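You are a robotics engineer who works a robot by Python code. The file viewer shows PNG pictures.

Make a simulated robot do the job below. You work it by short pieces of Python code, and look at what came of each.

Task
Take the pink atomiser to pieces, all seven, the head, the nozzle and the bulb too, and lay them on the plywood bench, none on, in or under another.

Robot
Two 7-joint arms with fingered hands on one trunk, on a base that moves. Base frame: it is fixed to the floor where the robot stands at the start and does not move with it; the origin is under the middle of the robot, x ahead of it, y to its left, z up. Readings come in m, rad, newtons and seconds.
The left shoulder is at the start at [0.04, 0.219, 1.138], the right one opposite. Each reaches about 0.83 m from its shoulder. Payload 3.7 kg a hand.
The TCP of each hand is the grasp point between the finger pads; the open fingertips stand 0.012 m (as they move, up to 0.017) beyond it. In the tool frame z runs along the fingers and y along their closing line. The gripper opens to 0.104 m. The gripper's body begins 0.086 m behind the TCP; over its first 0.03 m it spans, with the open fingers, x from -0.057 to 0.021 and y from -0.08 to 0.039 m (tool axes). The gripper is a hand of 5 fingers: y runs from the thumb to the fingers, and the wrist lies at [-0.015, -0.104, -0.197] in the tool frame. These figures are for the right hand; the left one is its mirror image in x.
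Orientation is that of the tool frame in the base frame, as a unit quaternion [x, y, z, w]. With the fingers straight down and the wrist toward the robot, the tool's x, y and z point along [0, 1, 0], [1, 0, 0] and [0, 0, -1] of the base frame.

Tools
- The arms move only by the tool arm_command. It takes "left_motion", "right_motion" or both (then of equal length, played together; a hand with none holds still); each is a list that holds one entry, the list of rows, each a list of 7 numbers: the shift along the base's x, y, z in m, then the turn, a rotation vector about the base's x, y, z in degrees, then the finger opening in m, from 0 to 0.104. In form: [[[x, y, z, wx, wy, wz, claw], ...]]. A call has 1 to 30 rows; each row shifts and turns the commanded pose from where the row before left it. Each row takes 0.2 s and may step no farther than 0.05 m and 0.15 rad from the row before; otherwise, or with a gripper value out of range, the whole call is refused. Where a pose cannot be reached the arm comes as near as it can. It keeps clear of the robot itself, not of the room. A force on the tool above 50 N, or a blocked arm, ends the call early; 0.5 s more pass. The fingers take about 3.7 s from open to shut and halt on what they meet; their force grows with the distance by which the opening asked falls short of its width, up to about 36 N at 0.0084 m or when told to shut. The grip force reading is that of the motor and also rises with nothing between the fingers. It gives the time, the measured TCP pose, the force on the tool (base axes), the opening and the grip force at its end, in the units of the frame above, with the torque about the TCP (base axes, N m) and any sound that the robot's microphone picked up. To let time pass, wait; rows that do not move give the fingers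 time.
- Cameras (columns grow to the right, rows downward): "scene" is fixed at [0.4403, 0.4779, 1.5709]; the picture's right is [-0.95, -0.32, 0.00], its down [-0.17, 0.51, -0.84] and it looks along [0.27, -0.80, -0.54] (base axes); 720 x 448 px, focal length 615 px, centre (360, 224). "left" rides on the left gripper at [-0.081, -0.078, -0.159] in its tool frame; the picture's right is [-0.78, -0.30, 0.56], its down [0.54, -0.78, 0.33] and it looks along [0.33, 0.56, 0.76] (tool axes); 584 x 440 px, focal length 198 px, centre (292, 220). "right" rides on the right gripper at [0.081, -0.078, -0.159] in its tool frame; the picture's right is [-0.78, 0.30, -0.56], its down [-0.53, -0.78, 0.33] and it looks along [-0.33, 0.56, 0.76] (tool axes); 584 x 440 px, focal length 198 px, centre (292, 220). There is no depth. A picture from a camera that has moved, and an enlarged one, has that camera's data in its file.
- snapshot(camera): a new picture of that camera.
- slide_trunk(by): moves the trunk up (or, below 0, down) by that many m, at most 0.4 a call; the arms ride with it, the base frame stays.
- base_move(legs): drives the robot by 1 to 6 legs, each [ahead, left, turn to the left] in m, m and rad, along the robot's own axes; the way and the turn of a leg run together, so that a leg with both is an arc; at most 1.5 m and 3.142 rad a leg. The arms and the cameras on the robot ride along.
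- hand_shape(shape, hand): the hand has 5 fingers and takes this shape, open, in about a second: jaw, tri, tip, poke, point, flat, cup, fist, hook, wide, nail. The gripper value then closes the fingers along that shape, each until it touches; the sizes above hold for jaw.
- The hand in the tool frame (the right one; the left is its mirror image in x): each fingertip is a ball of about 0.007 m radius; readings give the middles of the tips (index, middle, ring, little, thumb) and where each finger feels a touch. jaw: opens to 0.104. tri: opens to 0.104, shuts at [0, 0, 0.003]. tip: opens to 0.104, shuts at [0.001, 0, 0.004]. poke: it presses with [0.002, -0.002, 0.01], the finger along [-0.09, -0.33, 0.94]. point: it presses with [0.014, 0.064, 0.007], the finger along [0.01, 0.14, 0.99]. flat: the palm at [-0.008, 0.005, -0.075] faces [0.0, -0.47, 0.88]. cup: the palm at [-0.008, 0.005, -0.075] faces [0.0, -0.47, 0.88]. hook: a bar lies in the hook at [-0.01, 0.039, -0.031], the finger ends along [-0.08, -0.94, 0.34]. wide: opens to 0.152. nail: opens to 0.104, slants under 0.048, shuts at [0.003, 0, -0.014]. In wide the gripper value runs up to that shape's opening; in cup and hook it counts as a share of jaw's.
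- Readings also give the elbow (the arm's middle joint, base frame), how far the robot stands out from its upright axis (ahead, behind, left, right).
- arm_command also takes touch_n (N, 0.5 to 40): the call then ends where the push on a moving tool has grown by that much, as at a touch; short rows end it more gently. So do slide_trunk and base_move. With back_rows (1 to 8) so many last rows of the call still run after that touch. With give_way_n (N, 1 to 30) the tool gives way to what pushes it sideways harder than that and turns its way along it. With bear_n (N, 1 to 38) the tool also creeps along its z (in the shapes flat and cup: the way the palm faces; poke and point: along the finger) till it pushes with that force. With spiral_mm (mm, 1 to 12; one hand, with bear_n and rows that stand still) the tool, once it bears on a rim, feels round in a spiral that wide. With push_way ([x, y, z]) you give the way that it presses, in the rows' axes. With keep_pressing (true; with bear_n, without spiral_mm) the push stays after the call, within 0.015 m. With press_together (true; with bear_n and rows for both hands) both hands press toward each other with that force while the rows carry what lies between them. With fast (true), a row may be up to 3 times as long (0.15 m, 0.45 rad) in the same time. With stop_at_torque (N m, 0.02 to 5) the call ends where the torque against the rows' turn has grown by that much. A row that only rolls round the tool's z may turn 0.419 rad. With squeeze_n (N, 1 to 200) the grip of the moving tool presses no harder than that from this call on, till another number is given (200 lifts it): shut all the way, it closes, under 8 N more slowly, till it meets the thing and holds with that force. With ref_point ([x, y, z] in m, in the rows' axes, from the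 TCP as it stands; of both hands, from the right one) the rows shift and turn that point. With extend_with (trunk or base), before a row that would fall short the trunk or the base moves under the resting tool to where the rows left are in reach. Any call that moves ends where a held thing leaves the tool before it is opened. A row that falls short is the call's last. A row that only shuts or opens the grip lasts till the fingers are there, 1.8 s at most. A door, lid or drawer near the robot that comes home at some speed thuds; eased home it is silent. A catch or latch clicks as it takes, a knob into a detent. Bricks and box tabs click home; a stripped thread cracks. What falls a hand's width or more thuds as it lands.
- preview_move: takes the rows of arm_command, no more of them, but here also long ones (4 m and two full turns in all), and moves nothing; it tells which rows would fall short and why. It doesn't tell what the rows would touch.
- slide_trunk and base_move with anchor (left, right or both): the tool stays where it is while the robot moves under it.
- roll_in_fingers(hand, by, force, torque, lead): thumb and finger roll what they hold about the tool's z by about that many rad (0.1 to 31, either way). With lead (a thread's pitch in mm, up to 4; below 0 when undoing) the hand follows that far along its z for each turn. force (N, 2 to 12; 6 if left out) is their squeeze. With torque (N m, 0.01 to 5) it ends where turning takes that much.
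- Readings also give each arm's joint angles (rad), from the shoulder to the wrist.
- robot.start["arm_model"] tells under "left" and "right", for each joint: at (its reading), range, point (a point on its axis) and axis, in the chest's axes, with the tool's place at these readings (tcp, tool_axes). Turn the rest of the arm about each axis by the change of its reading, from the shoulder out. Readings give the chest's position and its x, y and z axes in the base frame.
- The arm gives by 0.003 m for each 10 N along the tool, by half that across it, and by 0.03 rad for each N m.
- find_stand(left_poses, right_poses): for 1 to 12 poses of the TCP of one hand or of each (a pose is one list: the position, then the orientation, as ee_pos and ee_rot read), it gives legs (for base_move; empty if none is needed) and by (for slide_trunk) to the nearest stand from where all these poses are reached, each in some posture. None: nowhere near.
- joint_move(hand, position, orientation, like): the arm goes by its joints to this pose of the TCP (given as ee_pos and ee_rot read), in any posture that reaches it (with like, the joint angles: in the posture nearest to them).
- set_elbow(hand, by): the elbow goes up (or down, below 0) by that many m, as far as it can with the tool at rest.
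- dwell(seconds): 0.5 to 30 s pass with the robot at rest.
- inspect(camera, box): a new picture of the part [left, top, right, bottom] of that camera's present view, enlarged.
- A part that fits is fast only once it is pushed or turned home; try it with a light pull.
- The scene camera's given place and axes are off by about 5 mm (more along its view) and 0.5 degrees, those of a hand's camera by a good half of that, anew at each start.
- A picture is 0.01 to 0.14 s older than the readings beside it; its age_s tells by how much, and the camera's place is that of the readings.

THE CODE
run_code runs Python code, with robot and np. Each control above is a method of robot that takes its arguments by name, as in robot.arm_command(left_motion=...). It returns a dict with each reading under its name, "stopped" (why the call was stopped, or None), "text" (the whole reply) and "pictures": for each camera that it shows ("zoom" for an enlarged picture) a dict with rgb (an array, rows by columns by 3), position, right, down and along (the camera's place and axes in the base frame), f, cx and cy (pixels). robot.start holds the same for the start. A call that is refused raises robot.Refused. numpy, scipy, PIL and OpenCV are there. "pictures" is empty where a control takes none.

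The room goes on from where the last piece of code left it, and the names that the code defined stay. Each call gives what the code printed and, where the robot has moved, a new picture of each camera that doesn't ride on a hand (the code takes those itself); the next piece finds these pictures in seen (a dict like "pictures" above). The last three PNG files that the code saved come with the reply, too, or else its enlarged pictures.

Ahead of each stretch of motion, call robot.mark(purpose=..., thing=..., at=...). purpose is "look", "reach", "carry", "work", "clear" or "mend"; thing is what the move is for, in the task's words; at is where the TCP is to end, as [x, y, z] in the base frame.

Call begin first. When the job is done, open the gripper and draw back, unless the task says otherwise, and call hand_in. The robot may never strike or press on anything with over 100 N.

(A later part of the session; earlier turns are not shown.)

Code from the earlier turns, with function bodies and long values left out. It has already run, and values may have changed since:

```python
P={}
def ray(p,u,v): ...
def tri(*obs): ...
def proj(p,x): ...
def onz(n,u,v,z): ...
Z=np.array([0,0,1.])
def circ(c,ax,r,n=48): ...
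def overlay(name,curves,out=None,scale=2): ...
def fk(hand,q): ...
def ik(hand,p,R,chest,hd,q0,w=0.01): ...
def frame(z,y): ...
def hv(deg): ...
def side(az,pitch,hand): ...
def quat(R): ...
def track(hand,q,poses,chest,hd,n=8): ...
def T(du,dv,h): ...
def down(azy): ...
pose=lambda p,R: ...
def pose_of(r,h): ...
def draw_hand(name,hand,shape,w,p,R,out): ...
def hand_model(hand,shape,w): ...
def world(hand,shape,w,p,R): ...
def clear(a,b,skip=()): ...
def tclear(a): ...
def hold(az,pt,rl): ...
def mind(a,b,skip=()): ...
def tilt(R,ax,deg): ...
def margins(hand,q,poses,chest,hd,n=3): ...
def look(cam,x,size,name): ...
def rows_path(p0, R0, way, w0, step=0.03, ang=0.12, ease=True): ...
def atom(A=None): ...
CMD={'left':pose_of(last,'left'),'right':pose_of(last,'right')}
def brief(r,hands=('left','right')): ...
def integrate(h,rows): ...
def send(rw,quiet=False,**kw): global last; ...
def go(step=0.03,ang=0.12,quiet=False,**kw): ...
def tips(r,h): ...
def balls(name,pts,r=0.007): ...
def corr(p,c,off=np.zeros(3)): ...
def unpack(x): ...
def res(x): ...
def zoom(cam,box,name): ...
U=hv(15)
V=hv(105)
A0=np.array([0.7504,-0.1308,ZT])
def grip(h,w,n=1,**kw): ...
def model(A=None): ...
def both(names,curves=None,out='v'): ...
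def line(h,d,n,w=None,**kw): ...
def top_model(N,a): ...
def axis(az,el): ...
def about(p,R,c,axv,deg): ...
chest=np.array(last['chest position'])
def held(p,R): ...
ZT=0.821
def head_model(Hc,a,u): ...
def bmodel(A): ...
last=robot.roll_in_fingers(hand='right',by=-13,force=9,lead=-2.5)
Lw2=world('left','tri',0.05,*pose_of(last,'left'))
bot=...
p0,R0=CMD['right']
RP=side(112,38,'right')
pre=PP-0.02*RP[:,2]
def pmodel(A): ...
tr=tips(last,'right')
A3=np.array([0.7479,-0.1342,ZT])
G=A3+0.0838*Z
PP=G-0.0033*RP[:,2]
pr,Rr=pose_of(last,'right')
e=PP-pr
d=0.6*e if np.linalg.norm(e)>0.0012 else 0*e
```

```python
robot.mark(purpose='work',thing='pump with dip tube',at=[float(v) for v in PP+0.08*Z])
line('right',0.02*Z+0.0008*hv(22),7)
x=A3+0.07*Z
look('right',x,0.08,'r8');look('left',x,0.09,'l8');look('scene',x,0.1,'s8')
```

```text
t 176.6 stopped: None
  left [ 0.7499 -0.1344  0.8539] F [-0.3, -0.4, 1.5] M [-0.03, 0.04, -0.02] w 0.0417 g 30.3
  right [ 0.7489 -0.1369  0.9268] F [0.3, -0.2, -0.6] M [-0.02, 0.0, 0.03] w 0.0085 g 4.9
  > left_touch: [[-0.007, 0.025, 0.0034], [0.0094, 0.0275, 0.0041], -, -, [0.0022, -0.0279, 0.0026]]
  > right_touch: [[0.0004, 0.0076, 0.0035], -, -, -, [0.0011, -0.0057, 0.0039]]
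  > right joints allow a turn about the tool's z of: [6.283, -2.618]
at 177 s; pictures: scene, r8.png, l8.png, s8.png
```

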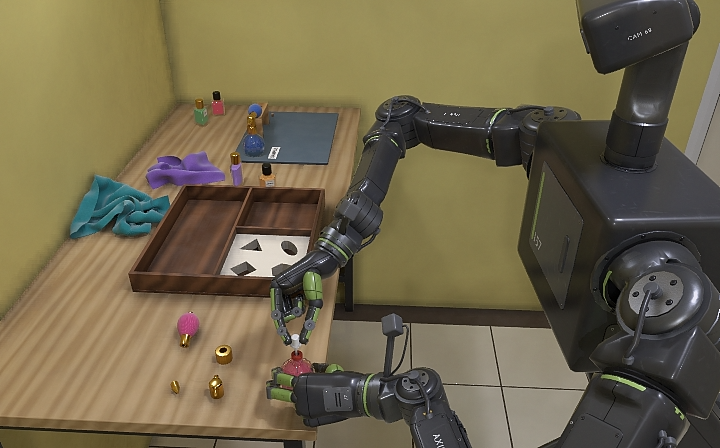

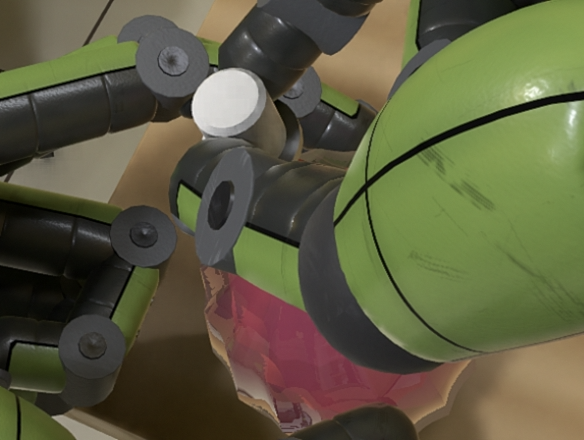

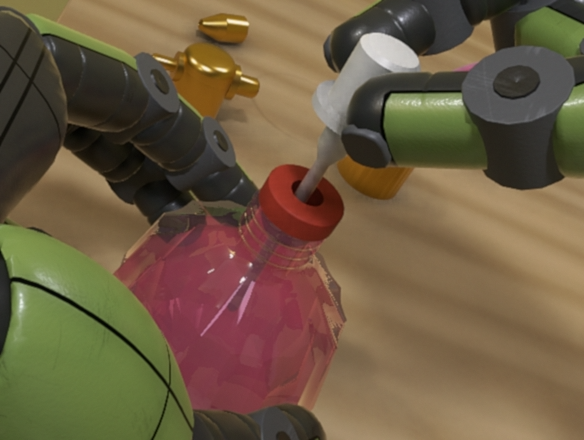

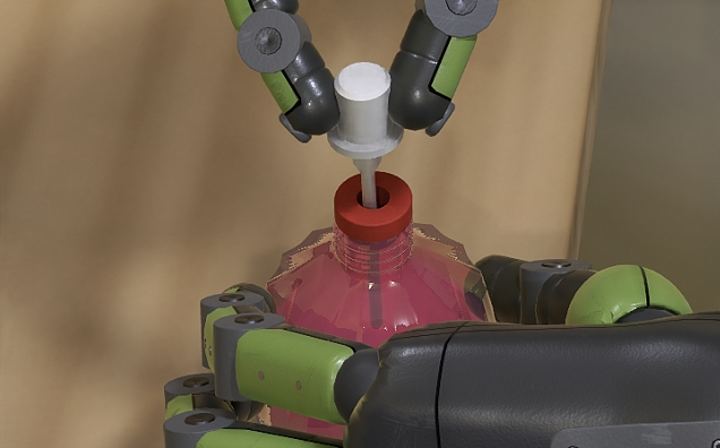

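```python
st=tri(('s8',362,81),('l8',390,52),('r8',225,101));gk=tri(('s8',373,196),('l8',307,192));print(st,gk)
def tri_line(*obs):
    ns=[];ds=[]
    for n,a_,b_ in obs:
        o,d1=ray(P[n],*a_);_,d2=ray(P[n],*b_);nn=np.cross(d1,d2);nn/=np.linalg.norm(nn);ns.append(nn);ds.append(nn@o)
    f=lambda z:np.linalg.lstsq(np.array(ns+[Z*100]),np.array(ds+[z*100]),rcond=None)[0]
    return f
f=tri_line(('s8',(362,81),(369.5,207)),('l8',(390,52),(300,198)))
print(f(0.931),f(gk[0][2]),f(gk[0][2]-0.04))
```

```text
(array([ 0.7471, -0.134 ,  0.9316]), [0.0008, 0.0003, 0.0006]) (array([ 0.7474, -0.1345,  0.8965]), [0.0004, 0.0004])
[ 0.7477 -0.1339  0.931 ] [ 0.7481 -0.1337  0.8965] [ 0.7486 -0.1336  0.8565]
at 177 s; pictures: none, as the robot has not moved
```

```python
line('right',0.052*Z+np.array([-0.001,-0.0007,0]),10)
x=A3+0.115*Z
look('left',x,0.12,'l8');look('scene',x,0.1,'s8');look('right',x,0.1,'r8')
```

```text
t 178.8 stopped: None
  left [ 0.7498 -0.1343  0.8539] F [0.6, -0.4, 1.7] M [-0.02, 0.02, 0.03] w 0.0417 g 29.9
  right [ 0.7482 -0.1377  0.9782] F [-0.5, 0.1, 0.1] M [0.01, 0.04, -0.01] w 0.0085 g 5.4
  > left_touch: [[-0.0064, 0.0253, 0.0034], [0.0089, 0.0282, 0.0047], -, -, [0.0017, -0.0281, 0.0029]]
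  > right_touch: [[0.0017, 0.007, 0.0036], -, -, -, [0.0014, -0.0045, 0.0038]]
  > right joints allow a turn about the tool's z of: [6.283, -2.793]
at 179 s; pictures: scene, l8.png, s8.png, r8.png
```

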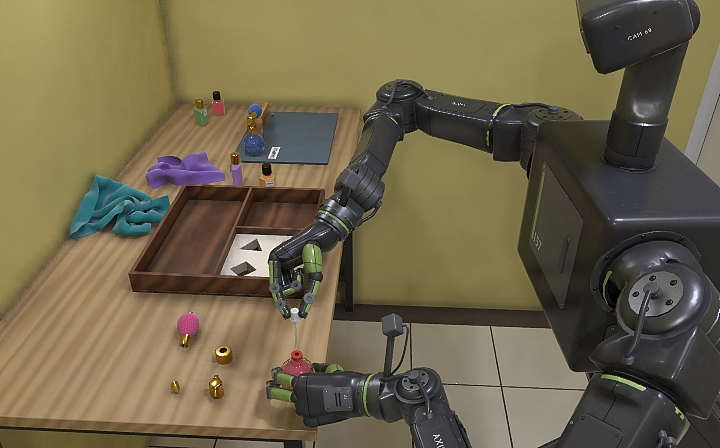

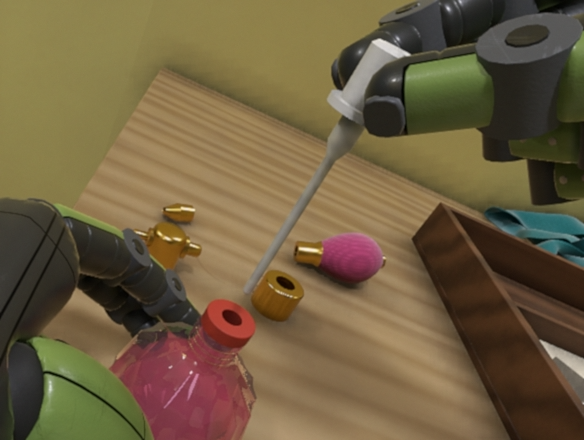

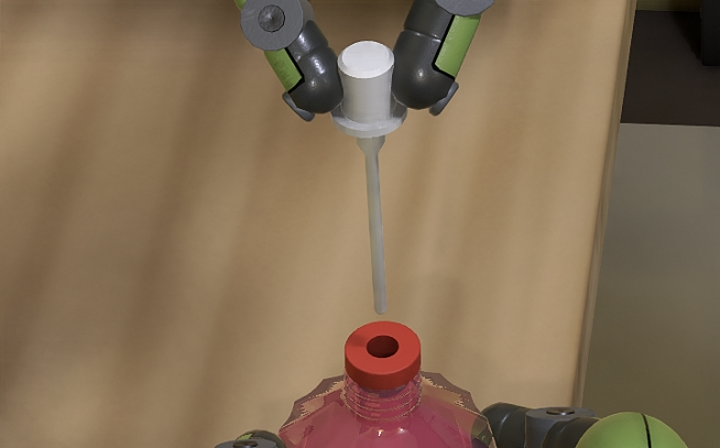

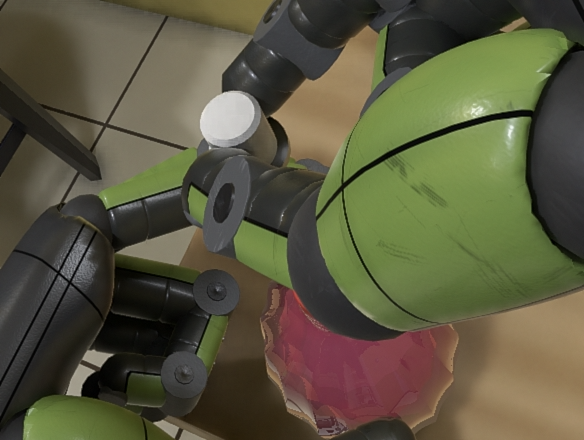

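```python
pr,Rr=pose_of(last,'right')
st=tri(('s8',366,58),('l8',391,48),('r8',228,118));tp=tri(('s8',380,311),('l8',248,290));gk=tri(('s8',382,346),('l8',231,317));print(st,tp,gk)
tt=Rr.T@(tp[0]-pr);stt=Rr.T@(st[0]-pr);dt=(tt-stt)/np.linalg.norm(tt-stt);print(tt,stt,dt)
print('tray edge',[( (onz('S',u_,v_,ZT)-A0)@U,(onz('S',u_,v_,ZT)-A0)@V) for u_,v_ in ((305,298),(132,291))])
p0,R0=CMD['right']
bot=(np.array([A3+0.024*Z,A3+0.066*Z,T(0.125,0.015,0.017),T(0.19,0.012,0.006),T(0.21,-0.12,0.018),T(0.21,-0.09,0.01),T(0.13,-0.058,0.01)]),np.array([0.03,0.014,0.021,0.012,0.022,0.012,0.016]),['bottle','neck','head','noz','bulb','fer','collar'])
for azy,ln in ((15,15),(15,22),(5,22)):
    Rp=tilt(down(azy),hv(azy),-ln);Pp=T(0.10,-0.115,0.0085)-0.0035*Rp[:,2]
    wr=[(p0+0.03*U-0.025*V+0.006*Z,side(110,48,'right'),0.0),(Pp+0.06*Z-0.005*U,tilt(down(azy),hv(azy),-ln+12),0.0),(Pp+0.022*Z,Rp,0.0)]
    rr,prs=rows_path(p0,R0,wr+[(Pp,Rp,0.0)],0,0.018,0.1)
    print(azy,ln,min(mind(world('right','tip',0.012,*q),Lw2) for q in prs),min(mind(world('right','tip',0.012,*q),bot) for q in prs),'tip',Pp+Rp@tt-A0,robot.preview_move(right_motion=[rr])['text'][:120])
    print([mind((np.array([p+R@tt]),np.array([0.002]),['tip']),bot) for p,R in prs])
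```

```text
(array([ 0.7456, -0.134 ,  0.9825]), [0.0016, 0.0013, 0.0006]) (array([ 0.7473, -0.1343,  0.9079]), [0.0001, 0.0001]) (array([ 0.7475, -0.1344,  0.8963]), [0.0005, 0.0005])
[-0.0529  0.0005  0.0465] [ 0.0061 -0.001   0.0008] [-0.7902  0.02    0.6125]
tray edge [(np.float64(0.016641192610438515), np.float64(-0.2292174528880868)), (np.float64(0.351930308885032), np.float64(-0.23012767692758285))]
15 15 0.049 0.029 tip [ 0.1429 -0.1451 -0.0193] every row is in reach
right fingertips at the last pose, as now bent (base frame): [[0.887, -0.215, 0.829], [0.871, -0.2
[0.01, 0.026, 0.043, 0.062, 0.081, 0.087, 0.085, 0.087, 0.091, 0.096, 0.1, 0.1, 0.1, 0.103, 0.105]
15 22 0.028 0.026 tip [ 0.1437 -0.148  -0.0116] every row is in reach
right fingertips at the last pose, as now bent (base frame): [[0.887, -0.215, 0.829], [0.869, -0.2
[0.01, 0.026, 0.043, 0.061, 0.08, 0.091, 0.089, 0.09, 0.094, 0.098, 0.102, 0.104, 0.102, 0.101, 0.103, 0.104]
5 22 0.037 0.031 tip [ 0.1325 -0.15   -0.0116] every row is in reach
right fingertips at the last pose, as now bent (base frame): [[0.888, -0.217, 0.829], [0.872, -0.2
[0.01, 0.027, 0.044, 0.061, 0.079, 0.093, 0.092, 0.093, 0.096, 0.101, 0.105, 0.108, 0.109, 0.109, 0.111, 0.112]
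at 179 s; pictures: scene
```

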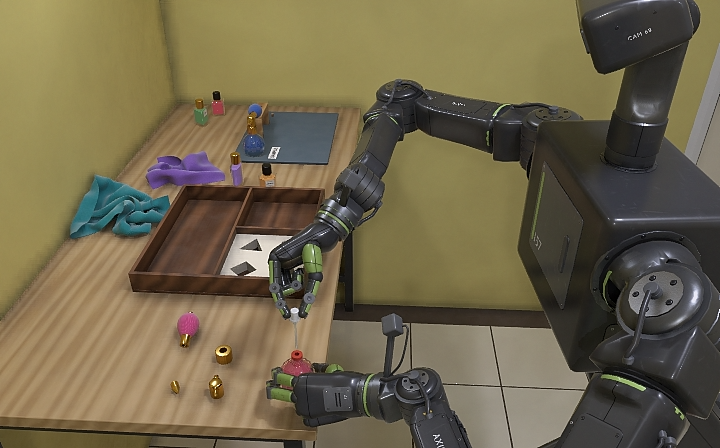

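```python
azy,ln=8,22
Rp=tilt(down(azy),hv(azy),-ln);Pp=T(0.105,-0.12,0.0085)-0.0035*Rp[:,2]
wr=[(p0+0.03*U-0.025*V+0.008*Z,side(110,48,'right'),0.0),(Pp+0.06*Z-0.005*U,tilt(down(azy),hv(azy),-ln+12),0.0),(Pp+0.018*Z,Rp,0.0)]
robot.mark(purpose='carry',thing='pump with dip tube',at=[float(v) for v in Pp])
go(right=wr,step=0.016,ang=0.09)
if not last['stopped']: line('right',-0.0205*Z,8,touch_n=2.0)
x=Pp-0.03*V
look('left',x,0.11,'l8');look('scene',x,0.11,'s8');look('right',x,0.1,'r8')
print(Pp)
```

```text
t 182.6 stopped: None
  left [ 0.7497 -0.134   0.8539] F [1.0, 0.3, 1.4] M [-0.05, 0.03, -0.01] w 0.0418 g 29.9
  right [ 0.8817 -0.2217  0.8507] F [0.3, -0.2, 0.1] M [0.03, -0.01, -0.03] w 0.0085 g 5.1
  > left_touch: [[-0.0066, 0.0252, 0.0031], [0.0101, 0.0278, 0.0047], -, -, [0.0009, -0.0279, 0.0029]]
  > right_touch: [[0.0003, 0.0074, 0.0035], -, -, -, [0.0004, -0.0043, 0.0031]]
  > right joints allow a turn about the tool's z of: [1.396, -1.047]
t 184.9 stopped: stopped in row 8 (right hand): the force on the tool changed by as much as was asked; the commanded pose now lies on the row's line, as far along as the tool got
  left [ 0.7495 -0.1341  0.8539] F [-0.2, -0.2, 1.1] M [-0.04, 0.04, 0.04] w 0.0415 g 29.9
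  right [ 0.8818 -0.2201  0.8324] F [-0.2, 0.3, 1.6] M [-0.04, 0.02, 0.0] w 0.0085 g 4.7
  > left_touch: [[-0.008, 0.0242, 0.0039], [0.0093, 0.0294, 0.0049], -, -, [0.002, -0.028, 0.0034]]
  > right_touch: [[-0.0006, 0.0071, 0.0037], -, -, -, [0.0011, -0.0049, 0.004]]
  > right joints allow a turn about the tool's z of: [1.396, -1.047]
  > stopped in row 8 (right hand): the force on the tool changed by as much as was asked; the commanded pose now lies on the row's line, as far along as the tool got
[ 0.8827 -0.2182  0.8327]
at 185 s; pictures: scene, l8.png, s8.png, r8.png
```

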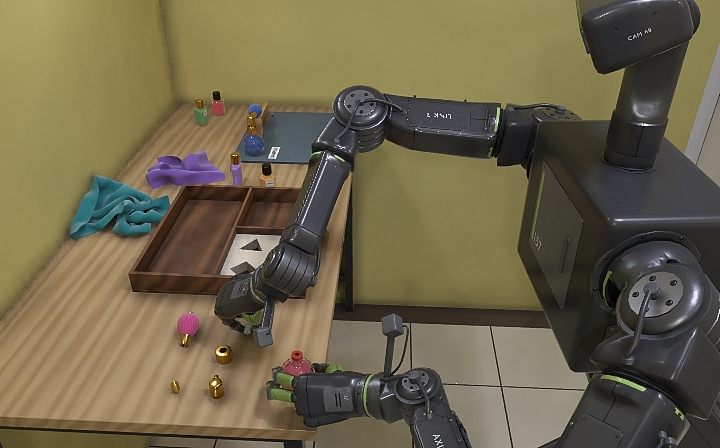

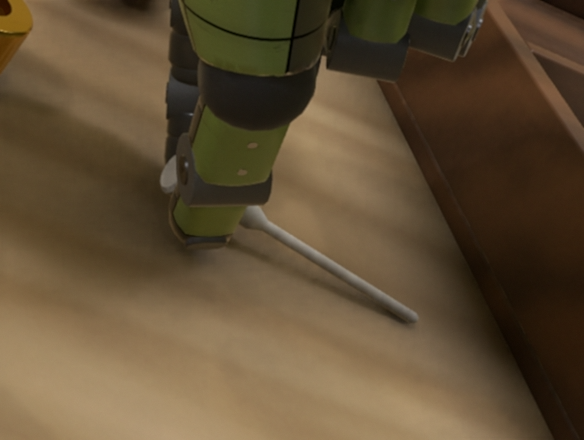

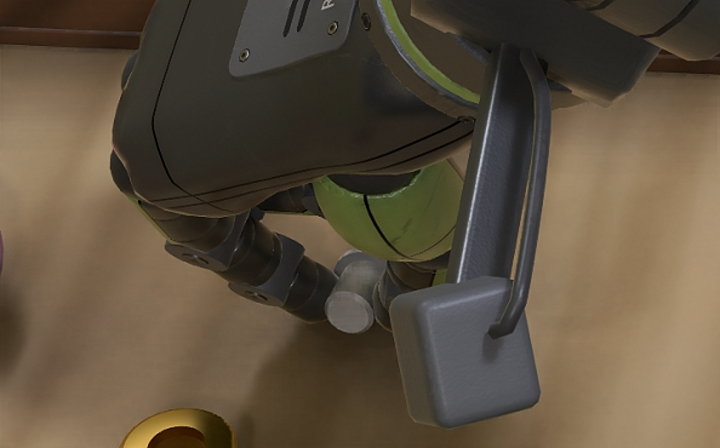

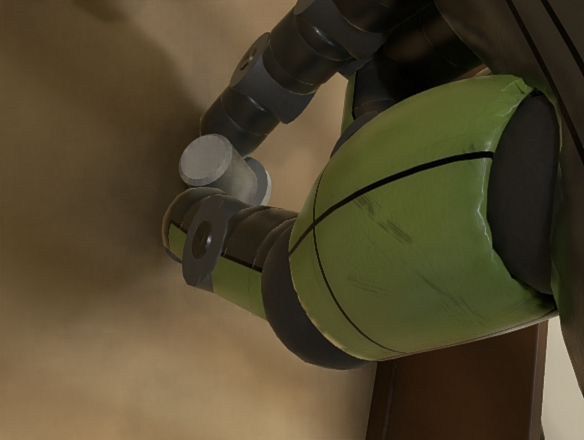

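```python
robot.mark(purpose='clear',thing='pump with dip tube',at=[float(v) for v in Pp+0.04*Z])
send({'right':[[0,0,0.0002,0,0,0,w] for w in (0.013,0.016,0.02,0.026,0.032)]},quiet=True)
look('left',x,0.11,'l7')
GK=np.array([0.7475,-0.1344,0.8937]);RG=down(20);PG=GK+0.0036*Z
p0,R0=CMD['right']
robot.mark(purpose='reach',thing='seal',at=[float(v) for v in PG])
go(right=[(p0+0.035*Z,tilt(R0,hv(8),6),0.032),(T(0.04,-0.045,0.1),tilt(down(16),hv(16),-4),0.032),(PG+0.018*Z,RG,0.032)],step=0.016,ang=0.09)
pr,Rr=pose_of(last,'right');print(PG+0.018*Z-pr)
look('right',GK,0.06,'r8');look('left',GK,0.07,'l8');look('scene',GK,0.08,'s8')
tr=tips(last,'right')
def gmodel(c): return [circ(c+0.0026*Z,Z,0.009),circ(c-0.0026*Z,Z,0.009)]
both(['r8','l8','s8'],lambda n:gmodel(GK)+balls(n,[tr[0],tr[4]]))
```

```text
t 190.5 stopped: None
  left [ 0.7497 -0.1338  0.8537] F [0.2, 0.7, 0.6] M [-0.01, 0.0, 0.03] w 0.0416 g 30.2
  right [ 0.7478 -0.1343  0.9158] F [0.6, 0.2, 0.4] M [0.03, 0.02, 0.0] w 0.0306 g 0.2
  > left_touch: [[-0.0076, 0.0255, 0.0031], [0.0087, 0.028, 0.0035], -, -, [0.0012, -0.0282, 0.0032]]
  > right joints allow a turn about the tool's z of: [5.236, -1.047]
[-0.0003 -0.0001 -0.0005]
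at 191 s; pictures: scene, r8.png, l8.png, s8.png
```

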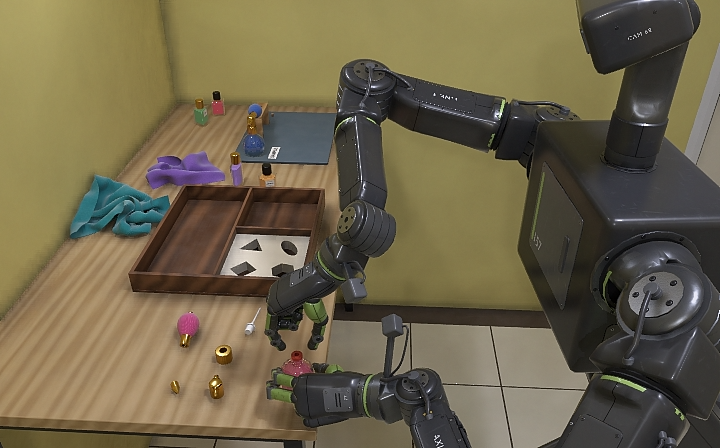

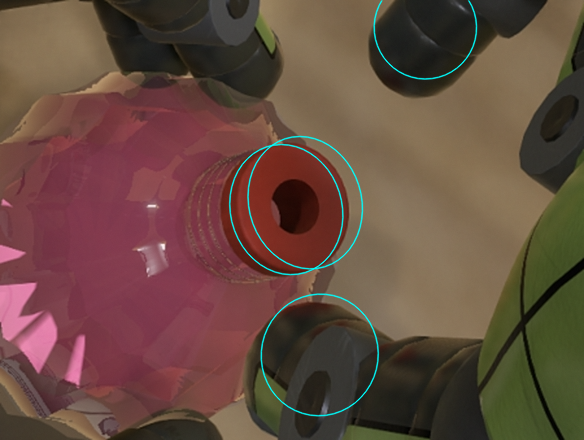

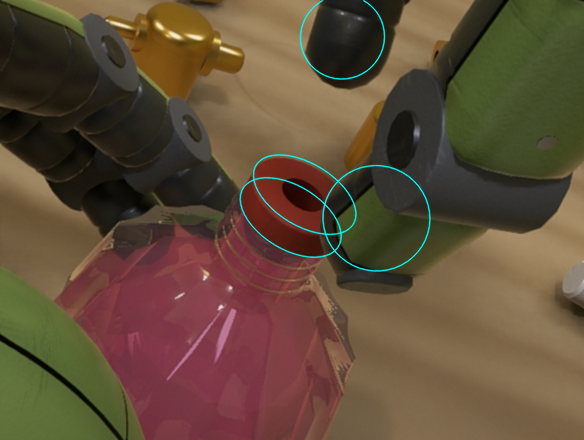

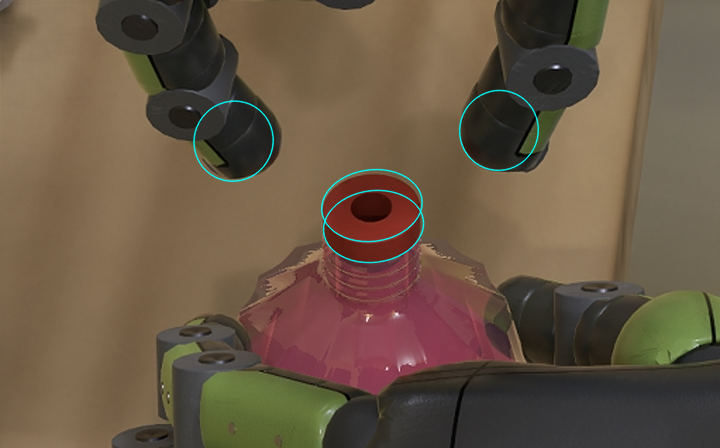

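```python
GK=np.array([0.7474,-0.1339,0.8937]);PG=GK+0.0038*Z
go(right=[(PG,RG,0.027)],step=0.006,quiet=True)
pr,Rr=pose_of(last,'right');print('seal in tool',Rr.T@(GK-pr),last['right_fingertips'])
look('right',GK,0.06,'r8');look('left',GK,0.07,'l8');look('scene',GK,0.08,'s8')
tr=tips(last,'right')
both(['r8','l8','s8'],lambda n:gmodel(GK)+balls(n,[tr[0],tr[4]]))
```

```text
seal in tool [0.0008 0.0009 0.0043] [[0.0004, 0.021, 0.0041], [-0.0087, -0.0038, -0.0464], [-0.0249, -0.0064, -0.0545], [-0.0371, -0.0076, -0.0612], [0.0006, -0.0219, 0.0036]]
at 192 s; pictures: scene, r8.png, l8.png, s8.png
```

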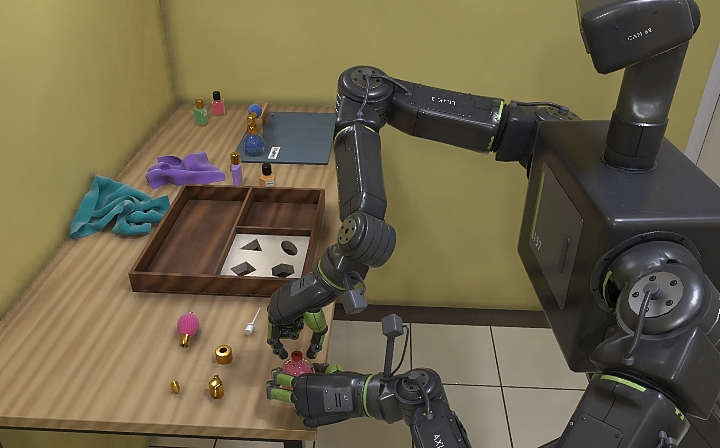

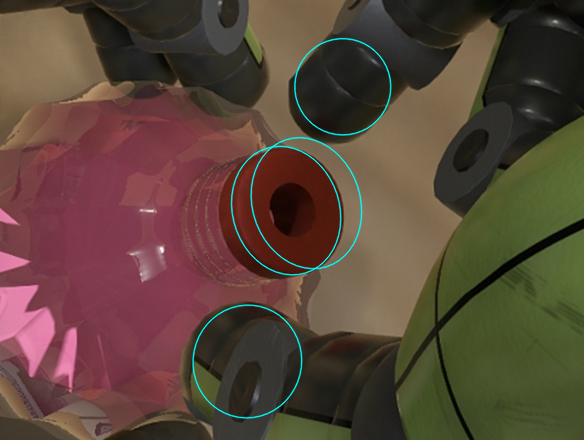

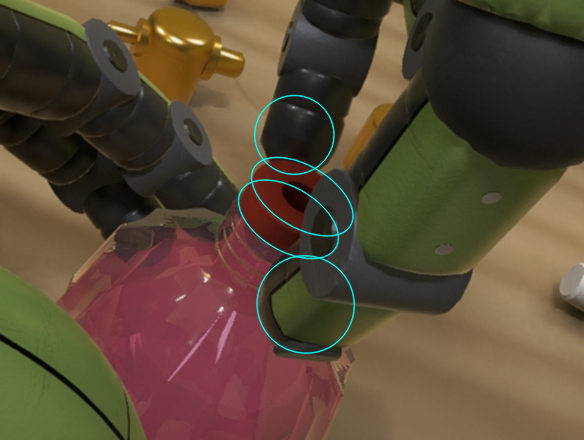

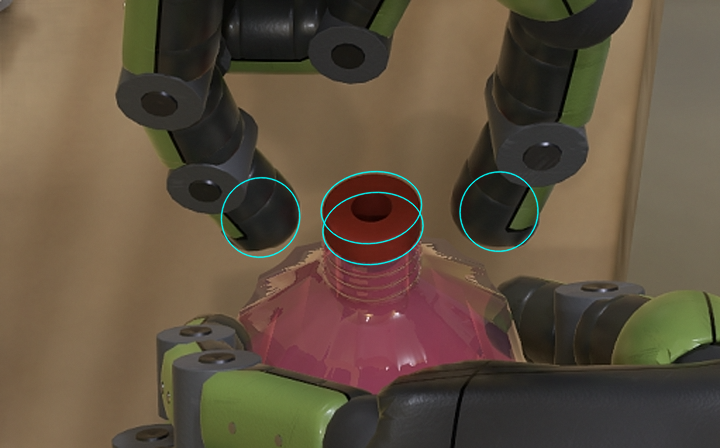

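```python
d=0.0009*RG[:,0]+0.0008*RG[:,1]-0.0008*Z
send({'right':[[float(v) for v in d]+[0,0,0,0.0]]+[[0,0,0,0,0,0,0.0]]*3},squeeze_n=4)
pr,Rr=pose_of(last,'right');print('seal in tool',Rr.T@(GK-pr),last['right_fingertips'])
look('right',GK,0.06,'r8');look('left',GK,0.07,'l8');look('scene',GK,0.08,'s8')
```

```text
t 192.9 stopped: None
  left [ 0.7495 -0.1339  0.854 ] F [-1.0, -0.9, 1.8] M [-0.04, 0.03, 0.0] w 0.0415 g 30.2
  right [ 0.7472 -0.1354  0.8969] F [0.3, -0.8, -0.1] M [-0.01, 0.0, -0.02] w 0.0106 g 4.2
  > left_mean force: [-0.14, -0.13, 1.28]
  > left_touch: [[-0.0069, 0.025, 0.0032], [0.0094, 0.0282, 0.004], -, -, [0.0026, -0.0272, 0.0025]]
  > right_mean force: [0.47, 0.07, 0.06]
  > right_touch: [[0.0015, 0.0084, 0.0048], -, -, -, [0.0, -0.0096, 0.0032]]
  > right joints allow a turn about the tool's z of: [5.236, -1.047]
seal in tool [0.0014 0.0007 0.0032] [[0.0013, 0.0137, 0.0041], [-0.0084, -0.0044, -0.0518], [-0.0246, -0.007, -0.0593], [-0.0357, -0.0083, -0.0658], [0.0002, -0.015, 0.0026]]
at 193 s; pictures: scene, r8.png, l8.png, s8.png
```

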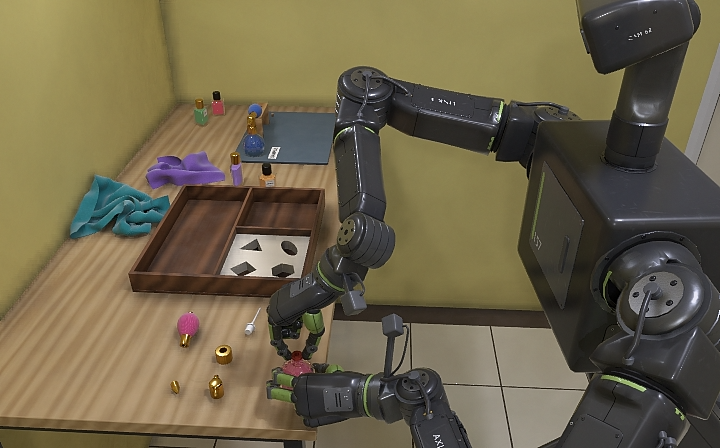

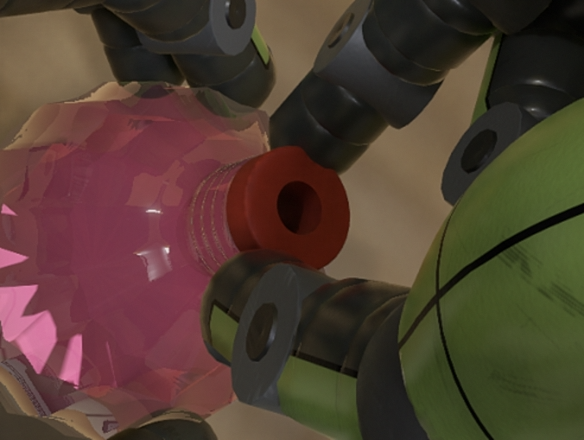

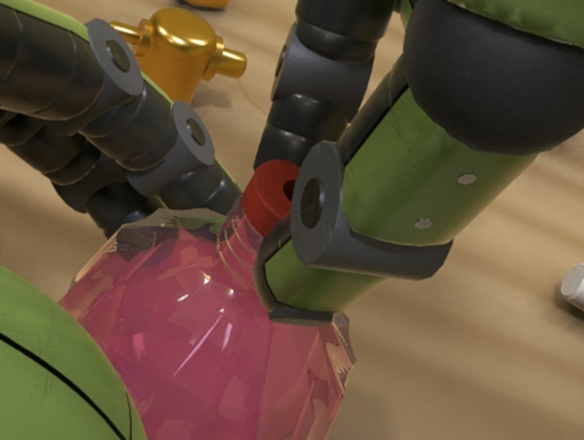

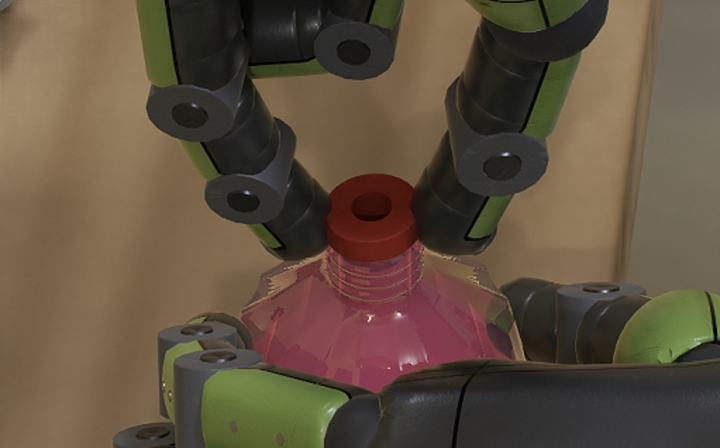

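```python
Pg=T(0.07,-0.06,0.011)
robot.mark(purpose='carry',thing='seal',at=[float(v) for v in Pg])
p0,R0=CMD['right']
wr=[(p0+0.022*Z+0.02*U-0.02*V,RG,0.0),(Pg+0.05*Z-0.005*U+0.003*V,RG,0.0),(Pg+0.006*Z,RG,0.0)]
_,prs=rows_path(p0+0.015*Z,R0,wr,0,0.015);print([(mind(world('right','tip',0.018,*q),Lw2),mind(world('right','tip',0.018,*q),bot)) for q in prs])
line('right',0.015*Z,5,touch_n=3)
look('scene',GK,0.08,'s7')
if not last['stopped'] and last['right_grasp_force']>2:
    go(right=wr,step=0.015)
    if not last['stopped']: line('right',-0.009*Z,6,touch_n=1.8)
look('right',Pg,0.06,'r8');look('scene',Pg,0.08,'s8')
```

```text
[(0.032, 0.005), (0.039, 0.009), (0.045, 0.016), (0.048, 0.024), (0.049, 0.034), (0.051, 0.043), (0.053, 0.045), (0.054, 0.039), (0.054, 0.029), (0.055, 0.02), (0.054, 0.016)]
t 194.4 stopped: None
  left [ 0.7497 -0.1339  0.8539] F [0.4, -0.4, 1.8] M [-0.07, 0.07, 0.0] w 0.0415 g 29.7
  right [ 0.7463 -0.1336  0.9133] F [-0.3, -1.2, -0.1] M [0.01, 0.02, 0.01] w 0.0106 g 3.9
  > left_touch: [[-0.0065, 0.0251, 0.0031], [0.0086, 0.0277, 0.0042], -, -, [0.002, -0.0277, 0.0028]]
  > right_touch: [[0.0006, 0.0077, 0.0041], -, -, -, [-0.0006, -0.0091, 0.003]]
  > right joints allow a turn about the tool's z of: [5.236, -1.047]
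t 197.0 stopped: None
  left [ 0.7497 -0.1339  0.8538] F [0.2, -1.1, 0.9] M [-0.06, 0.02, -0.02] w 0.0414 g 29.8
  right [ 0.8336 -0.1715  0.838 ] F [0.8, 0.1, 0.1] M [0.01, 0.0, 0.02] w 0.0115 g 3.7
  > left_touch: [[-0.0067, 0.0246, 0.0036], [0.0087, 0.0284, 0.0043], -, -, [0.0011, -0.0275, 0.0039]]
  > right_touch: [[0.0007, 0.0077, 0.0038], -, -, -, [0.0004, -0.0089, 0.0034]]
  > right joints allow a turn about the tool's z of: [2.269, -0.698]
t 198.5 stopped: stopped in row 5 (right hand): the force on the tool changed by as much as was asked; the commanded pose now lies on the row's line, as far along as the tool got
  left [ 0.7497 -0.1339  0.8538] F [1.5, 1.2, 1.7] M [0.01, 0.03, 0.0] w 0.0414 g 29.7
  right [ 0.8333 -0.1723  0.8329] F [-0.2, 0.3, 0.3] M [0.02, -0.01, -0.02] w 0.0113 g 4.3
  > left_touch: [[-0.0069, 0.0258, 0.0028], [0.0089, 0.0281, 0.004], -, -, [0.0008, -0.0284, 0.0041]]
  > right_touch: [[0.0015, 0.0082, 0.0049], -, -, -, [0.0012, -0.0097, 0.0025]]
  > right joints allow a turn about the tool's z of: [2.269, -0.698]
  > stopped in row 5 (right hand): the force on the tool changed by as much as was asked; the commanded pose now lies on the row's line, as far along as the tool got
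at 199 s; pictures: scene, s7.png, r8.png, s8.png
```

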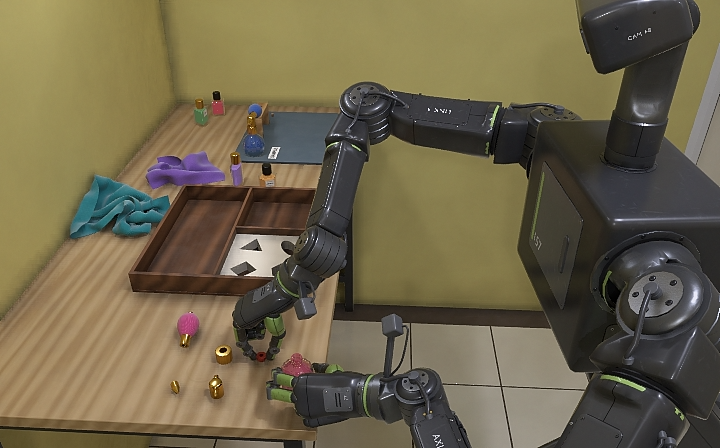

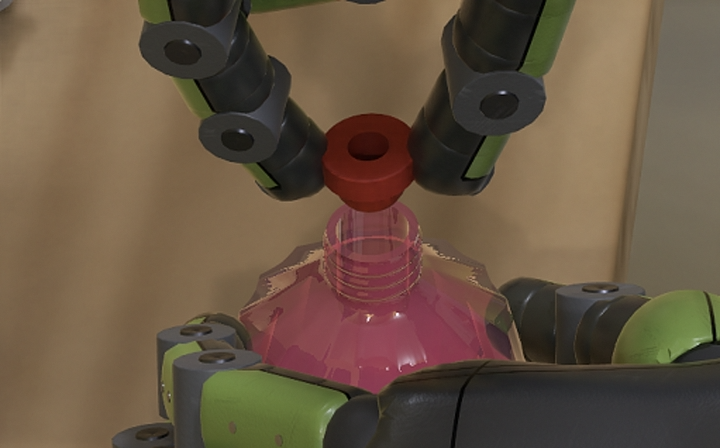

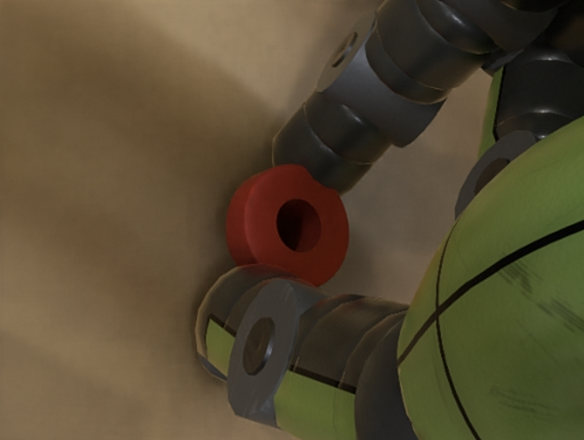

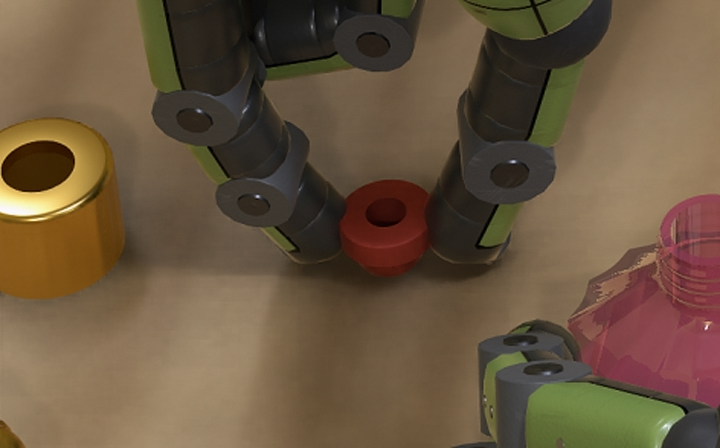

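```python
robot.mark(purpose='clear',thing='seal and bottle',at=[float(v) for v in T(0.0,-0.2,0.22)])
send({'right':[[0,0,0,0,0,0,w] for w in (0.016,0.02,0.024,0.03,0.032,0.032)],'left':[[0,0,0,0,0,0,w] for w in (0.046,0.052,0.058,0.066,0.078,0.078)]})
look('right',Pg,0.06,'r8');look('left',A3+0.04*Z,0.12,'l8');look('scene',T(0.04,-0.02,0.02),0.14,'s8')
```

```text
t 201.3 stopped: None
  left [ 0.7498 -0.134   0.8536] F [-0.8, 0.0, 0.3] M [-0.01, -0.01, -0.01] w 0.0775 g 0.1
  right [ 0.8336 -0.1725  0.8329] F [-1.1, -0.4, 0.7] M [0.05, 0.03, -0.02] w 0.0307 g 0.0
  > left_mean force: [0.08, 0.17, 0.02]
  > right_mean force: [-0.05, -0.04, 0.3]
  > left joints allow a turn about the tool's z of: [3.491, -2.094]
  > right joints allow a turn about the tool's z of: [2.269, -0.698]
at 201 s; pictures: scene, r8.png, l8.png, s8.png
```

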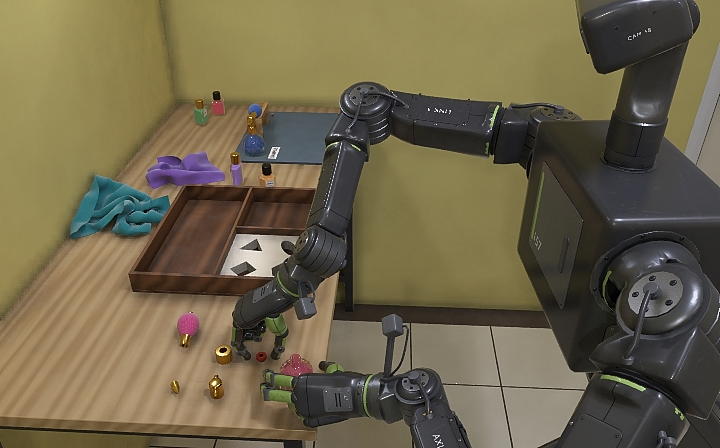

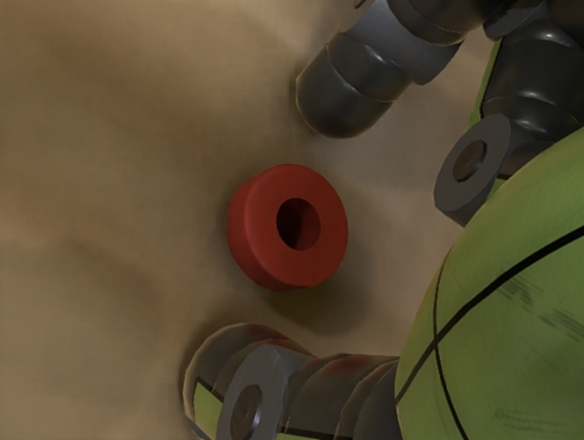

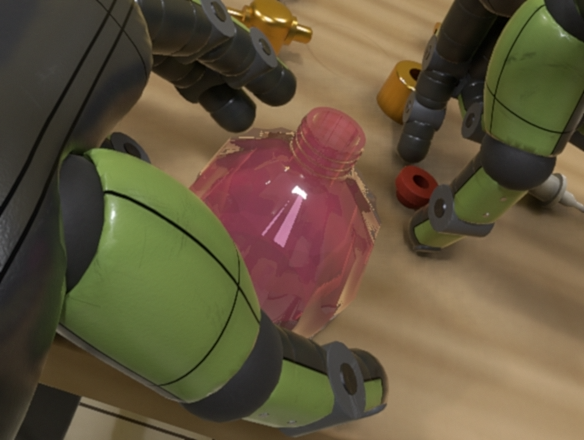

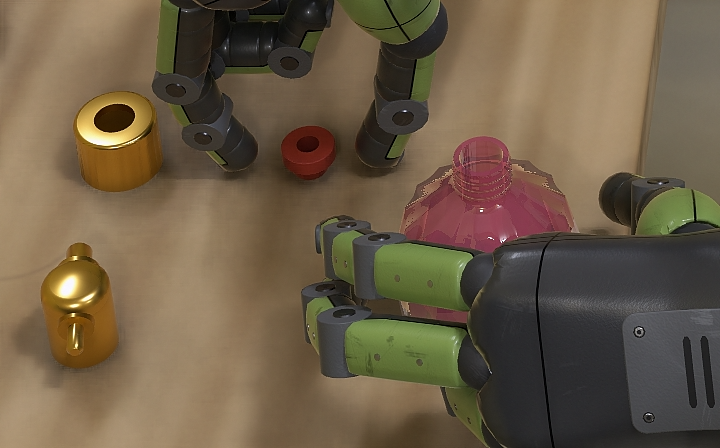

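```python
pl0,Rl0=CMD['left'];p0,R0=CMD['right']
wl=[(pl0-0.05*hv(-45)+0.025*Z,Rl0,0.085),(pl0-0.11*hv(-60)+0.11*Z,hold(-42,35,8),0.104)]
wr=[(p0+0.05*Z,R0,0.032),(T(0.02,-0.2,0.2),tilt(down(22),hv(22),8),0.104)]
rl,_=rows_path(pl0,Rl0,wl,0,0.017);rr,_=rows_path(p0,R0,wr,0,0.025)
print(robot.preview_move(left_motion=[rl])['text'][:100],robot.preview_move(right_motion=[rr])['text'][:100])
send({'left':rl,'right':rr})
x=T(0.1,-0.06,0.02)
look('scene',x,0.21,'s7')
last=robot.dwell(seconds=2);brief(last)
look('scene',x,0.21,'s8');look('right',x,0.3,'r8');zoom('scene',[60,80,380,300],'s9')
print(np.abs(P['s7']['rgb'].astype(int)-P['s8']['rgb']).mean())
```

```text
every row is in reach
left fingertips at the last pose, as now bent (base frame): [[0.731, -0.009, 0 every row is in reach
right fingertips at the last pose, as now bent (base frame): [[0.843, -0.309, 
t 204.7 stopped: None
  left [ 0.6939 -0.0376  0.9649] F [1.2, -1.0, 0.4] M [0.01, 0.0, 0.0] w 0.0981 g 0.0
  right [ 0.8216 -0.319   1.0206] F [-0.4, 0.4, 0.8] M [0.01, 0.03, 0.02] w 0.0932 g 0.1
  > left joints allow a turn about the tool's z of: [1.047, -1.396]
  > right joints allow a turn about the tool's z of: [5.585, -0.698]
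t 207.9 stopped: None
  left [ 0.6939 -0.0375  0.9649] F [-0.9, -0.3, -0.7] M [-0.01, 0.02, 0.03] w 0.0981 g 0.1
  right [ 0.8216 -0.3189  1.0206] F [0.0, 0.1, -0.2] M [0.0, -0.02, 0.0] w 0.0932 g 0.0
  > left_mean force: [-0.12, 0.03, -0.24]
  > right_mean force: [-0.05, -0.09, 0.16]
0.9121889467592592
at 210 s; pictures: scene, s8.png, r8.png, s9.png
```

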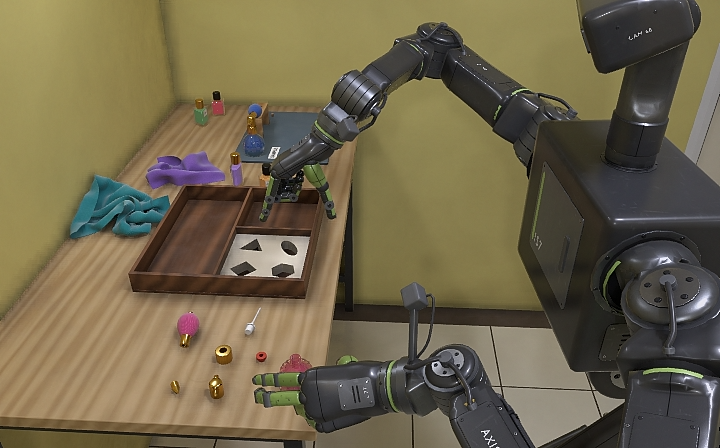

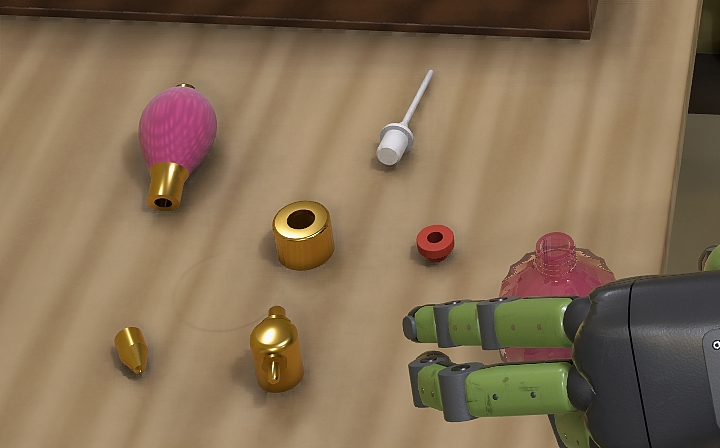

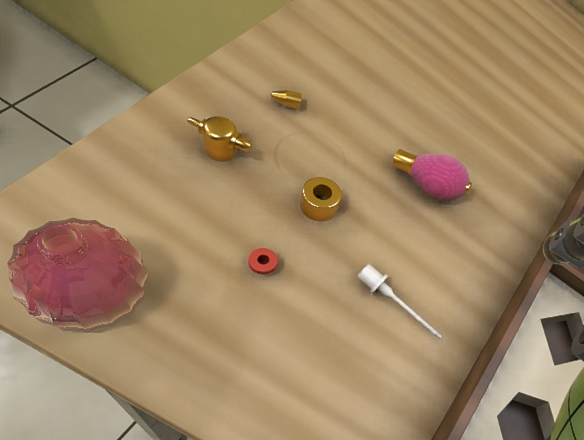

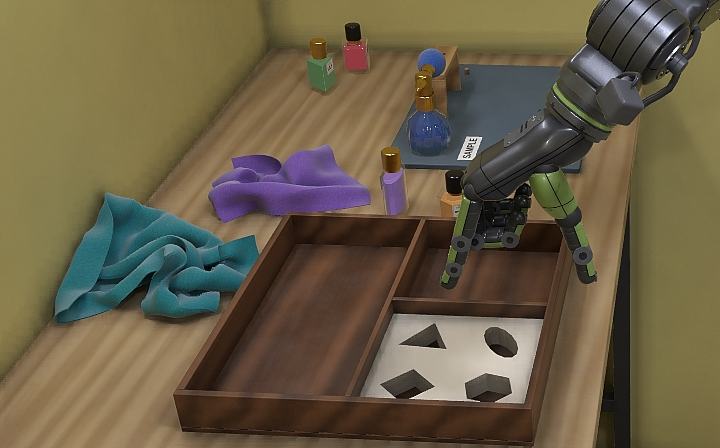

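Request:
hand_in()

```text
Handed in.
```

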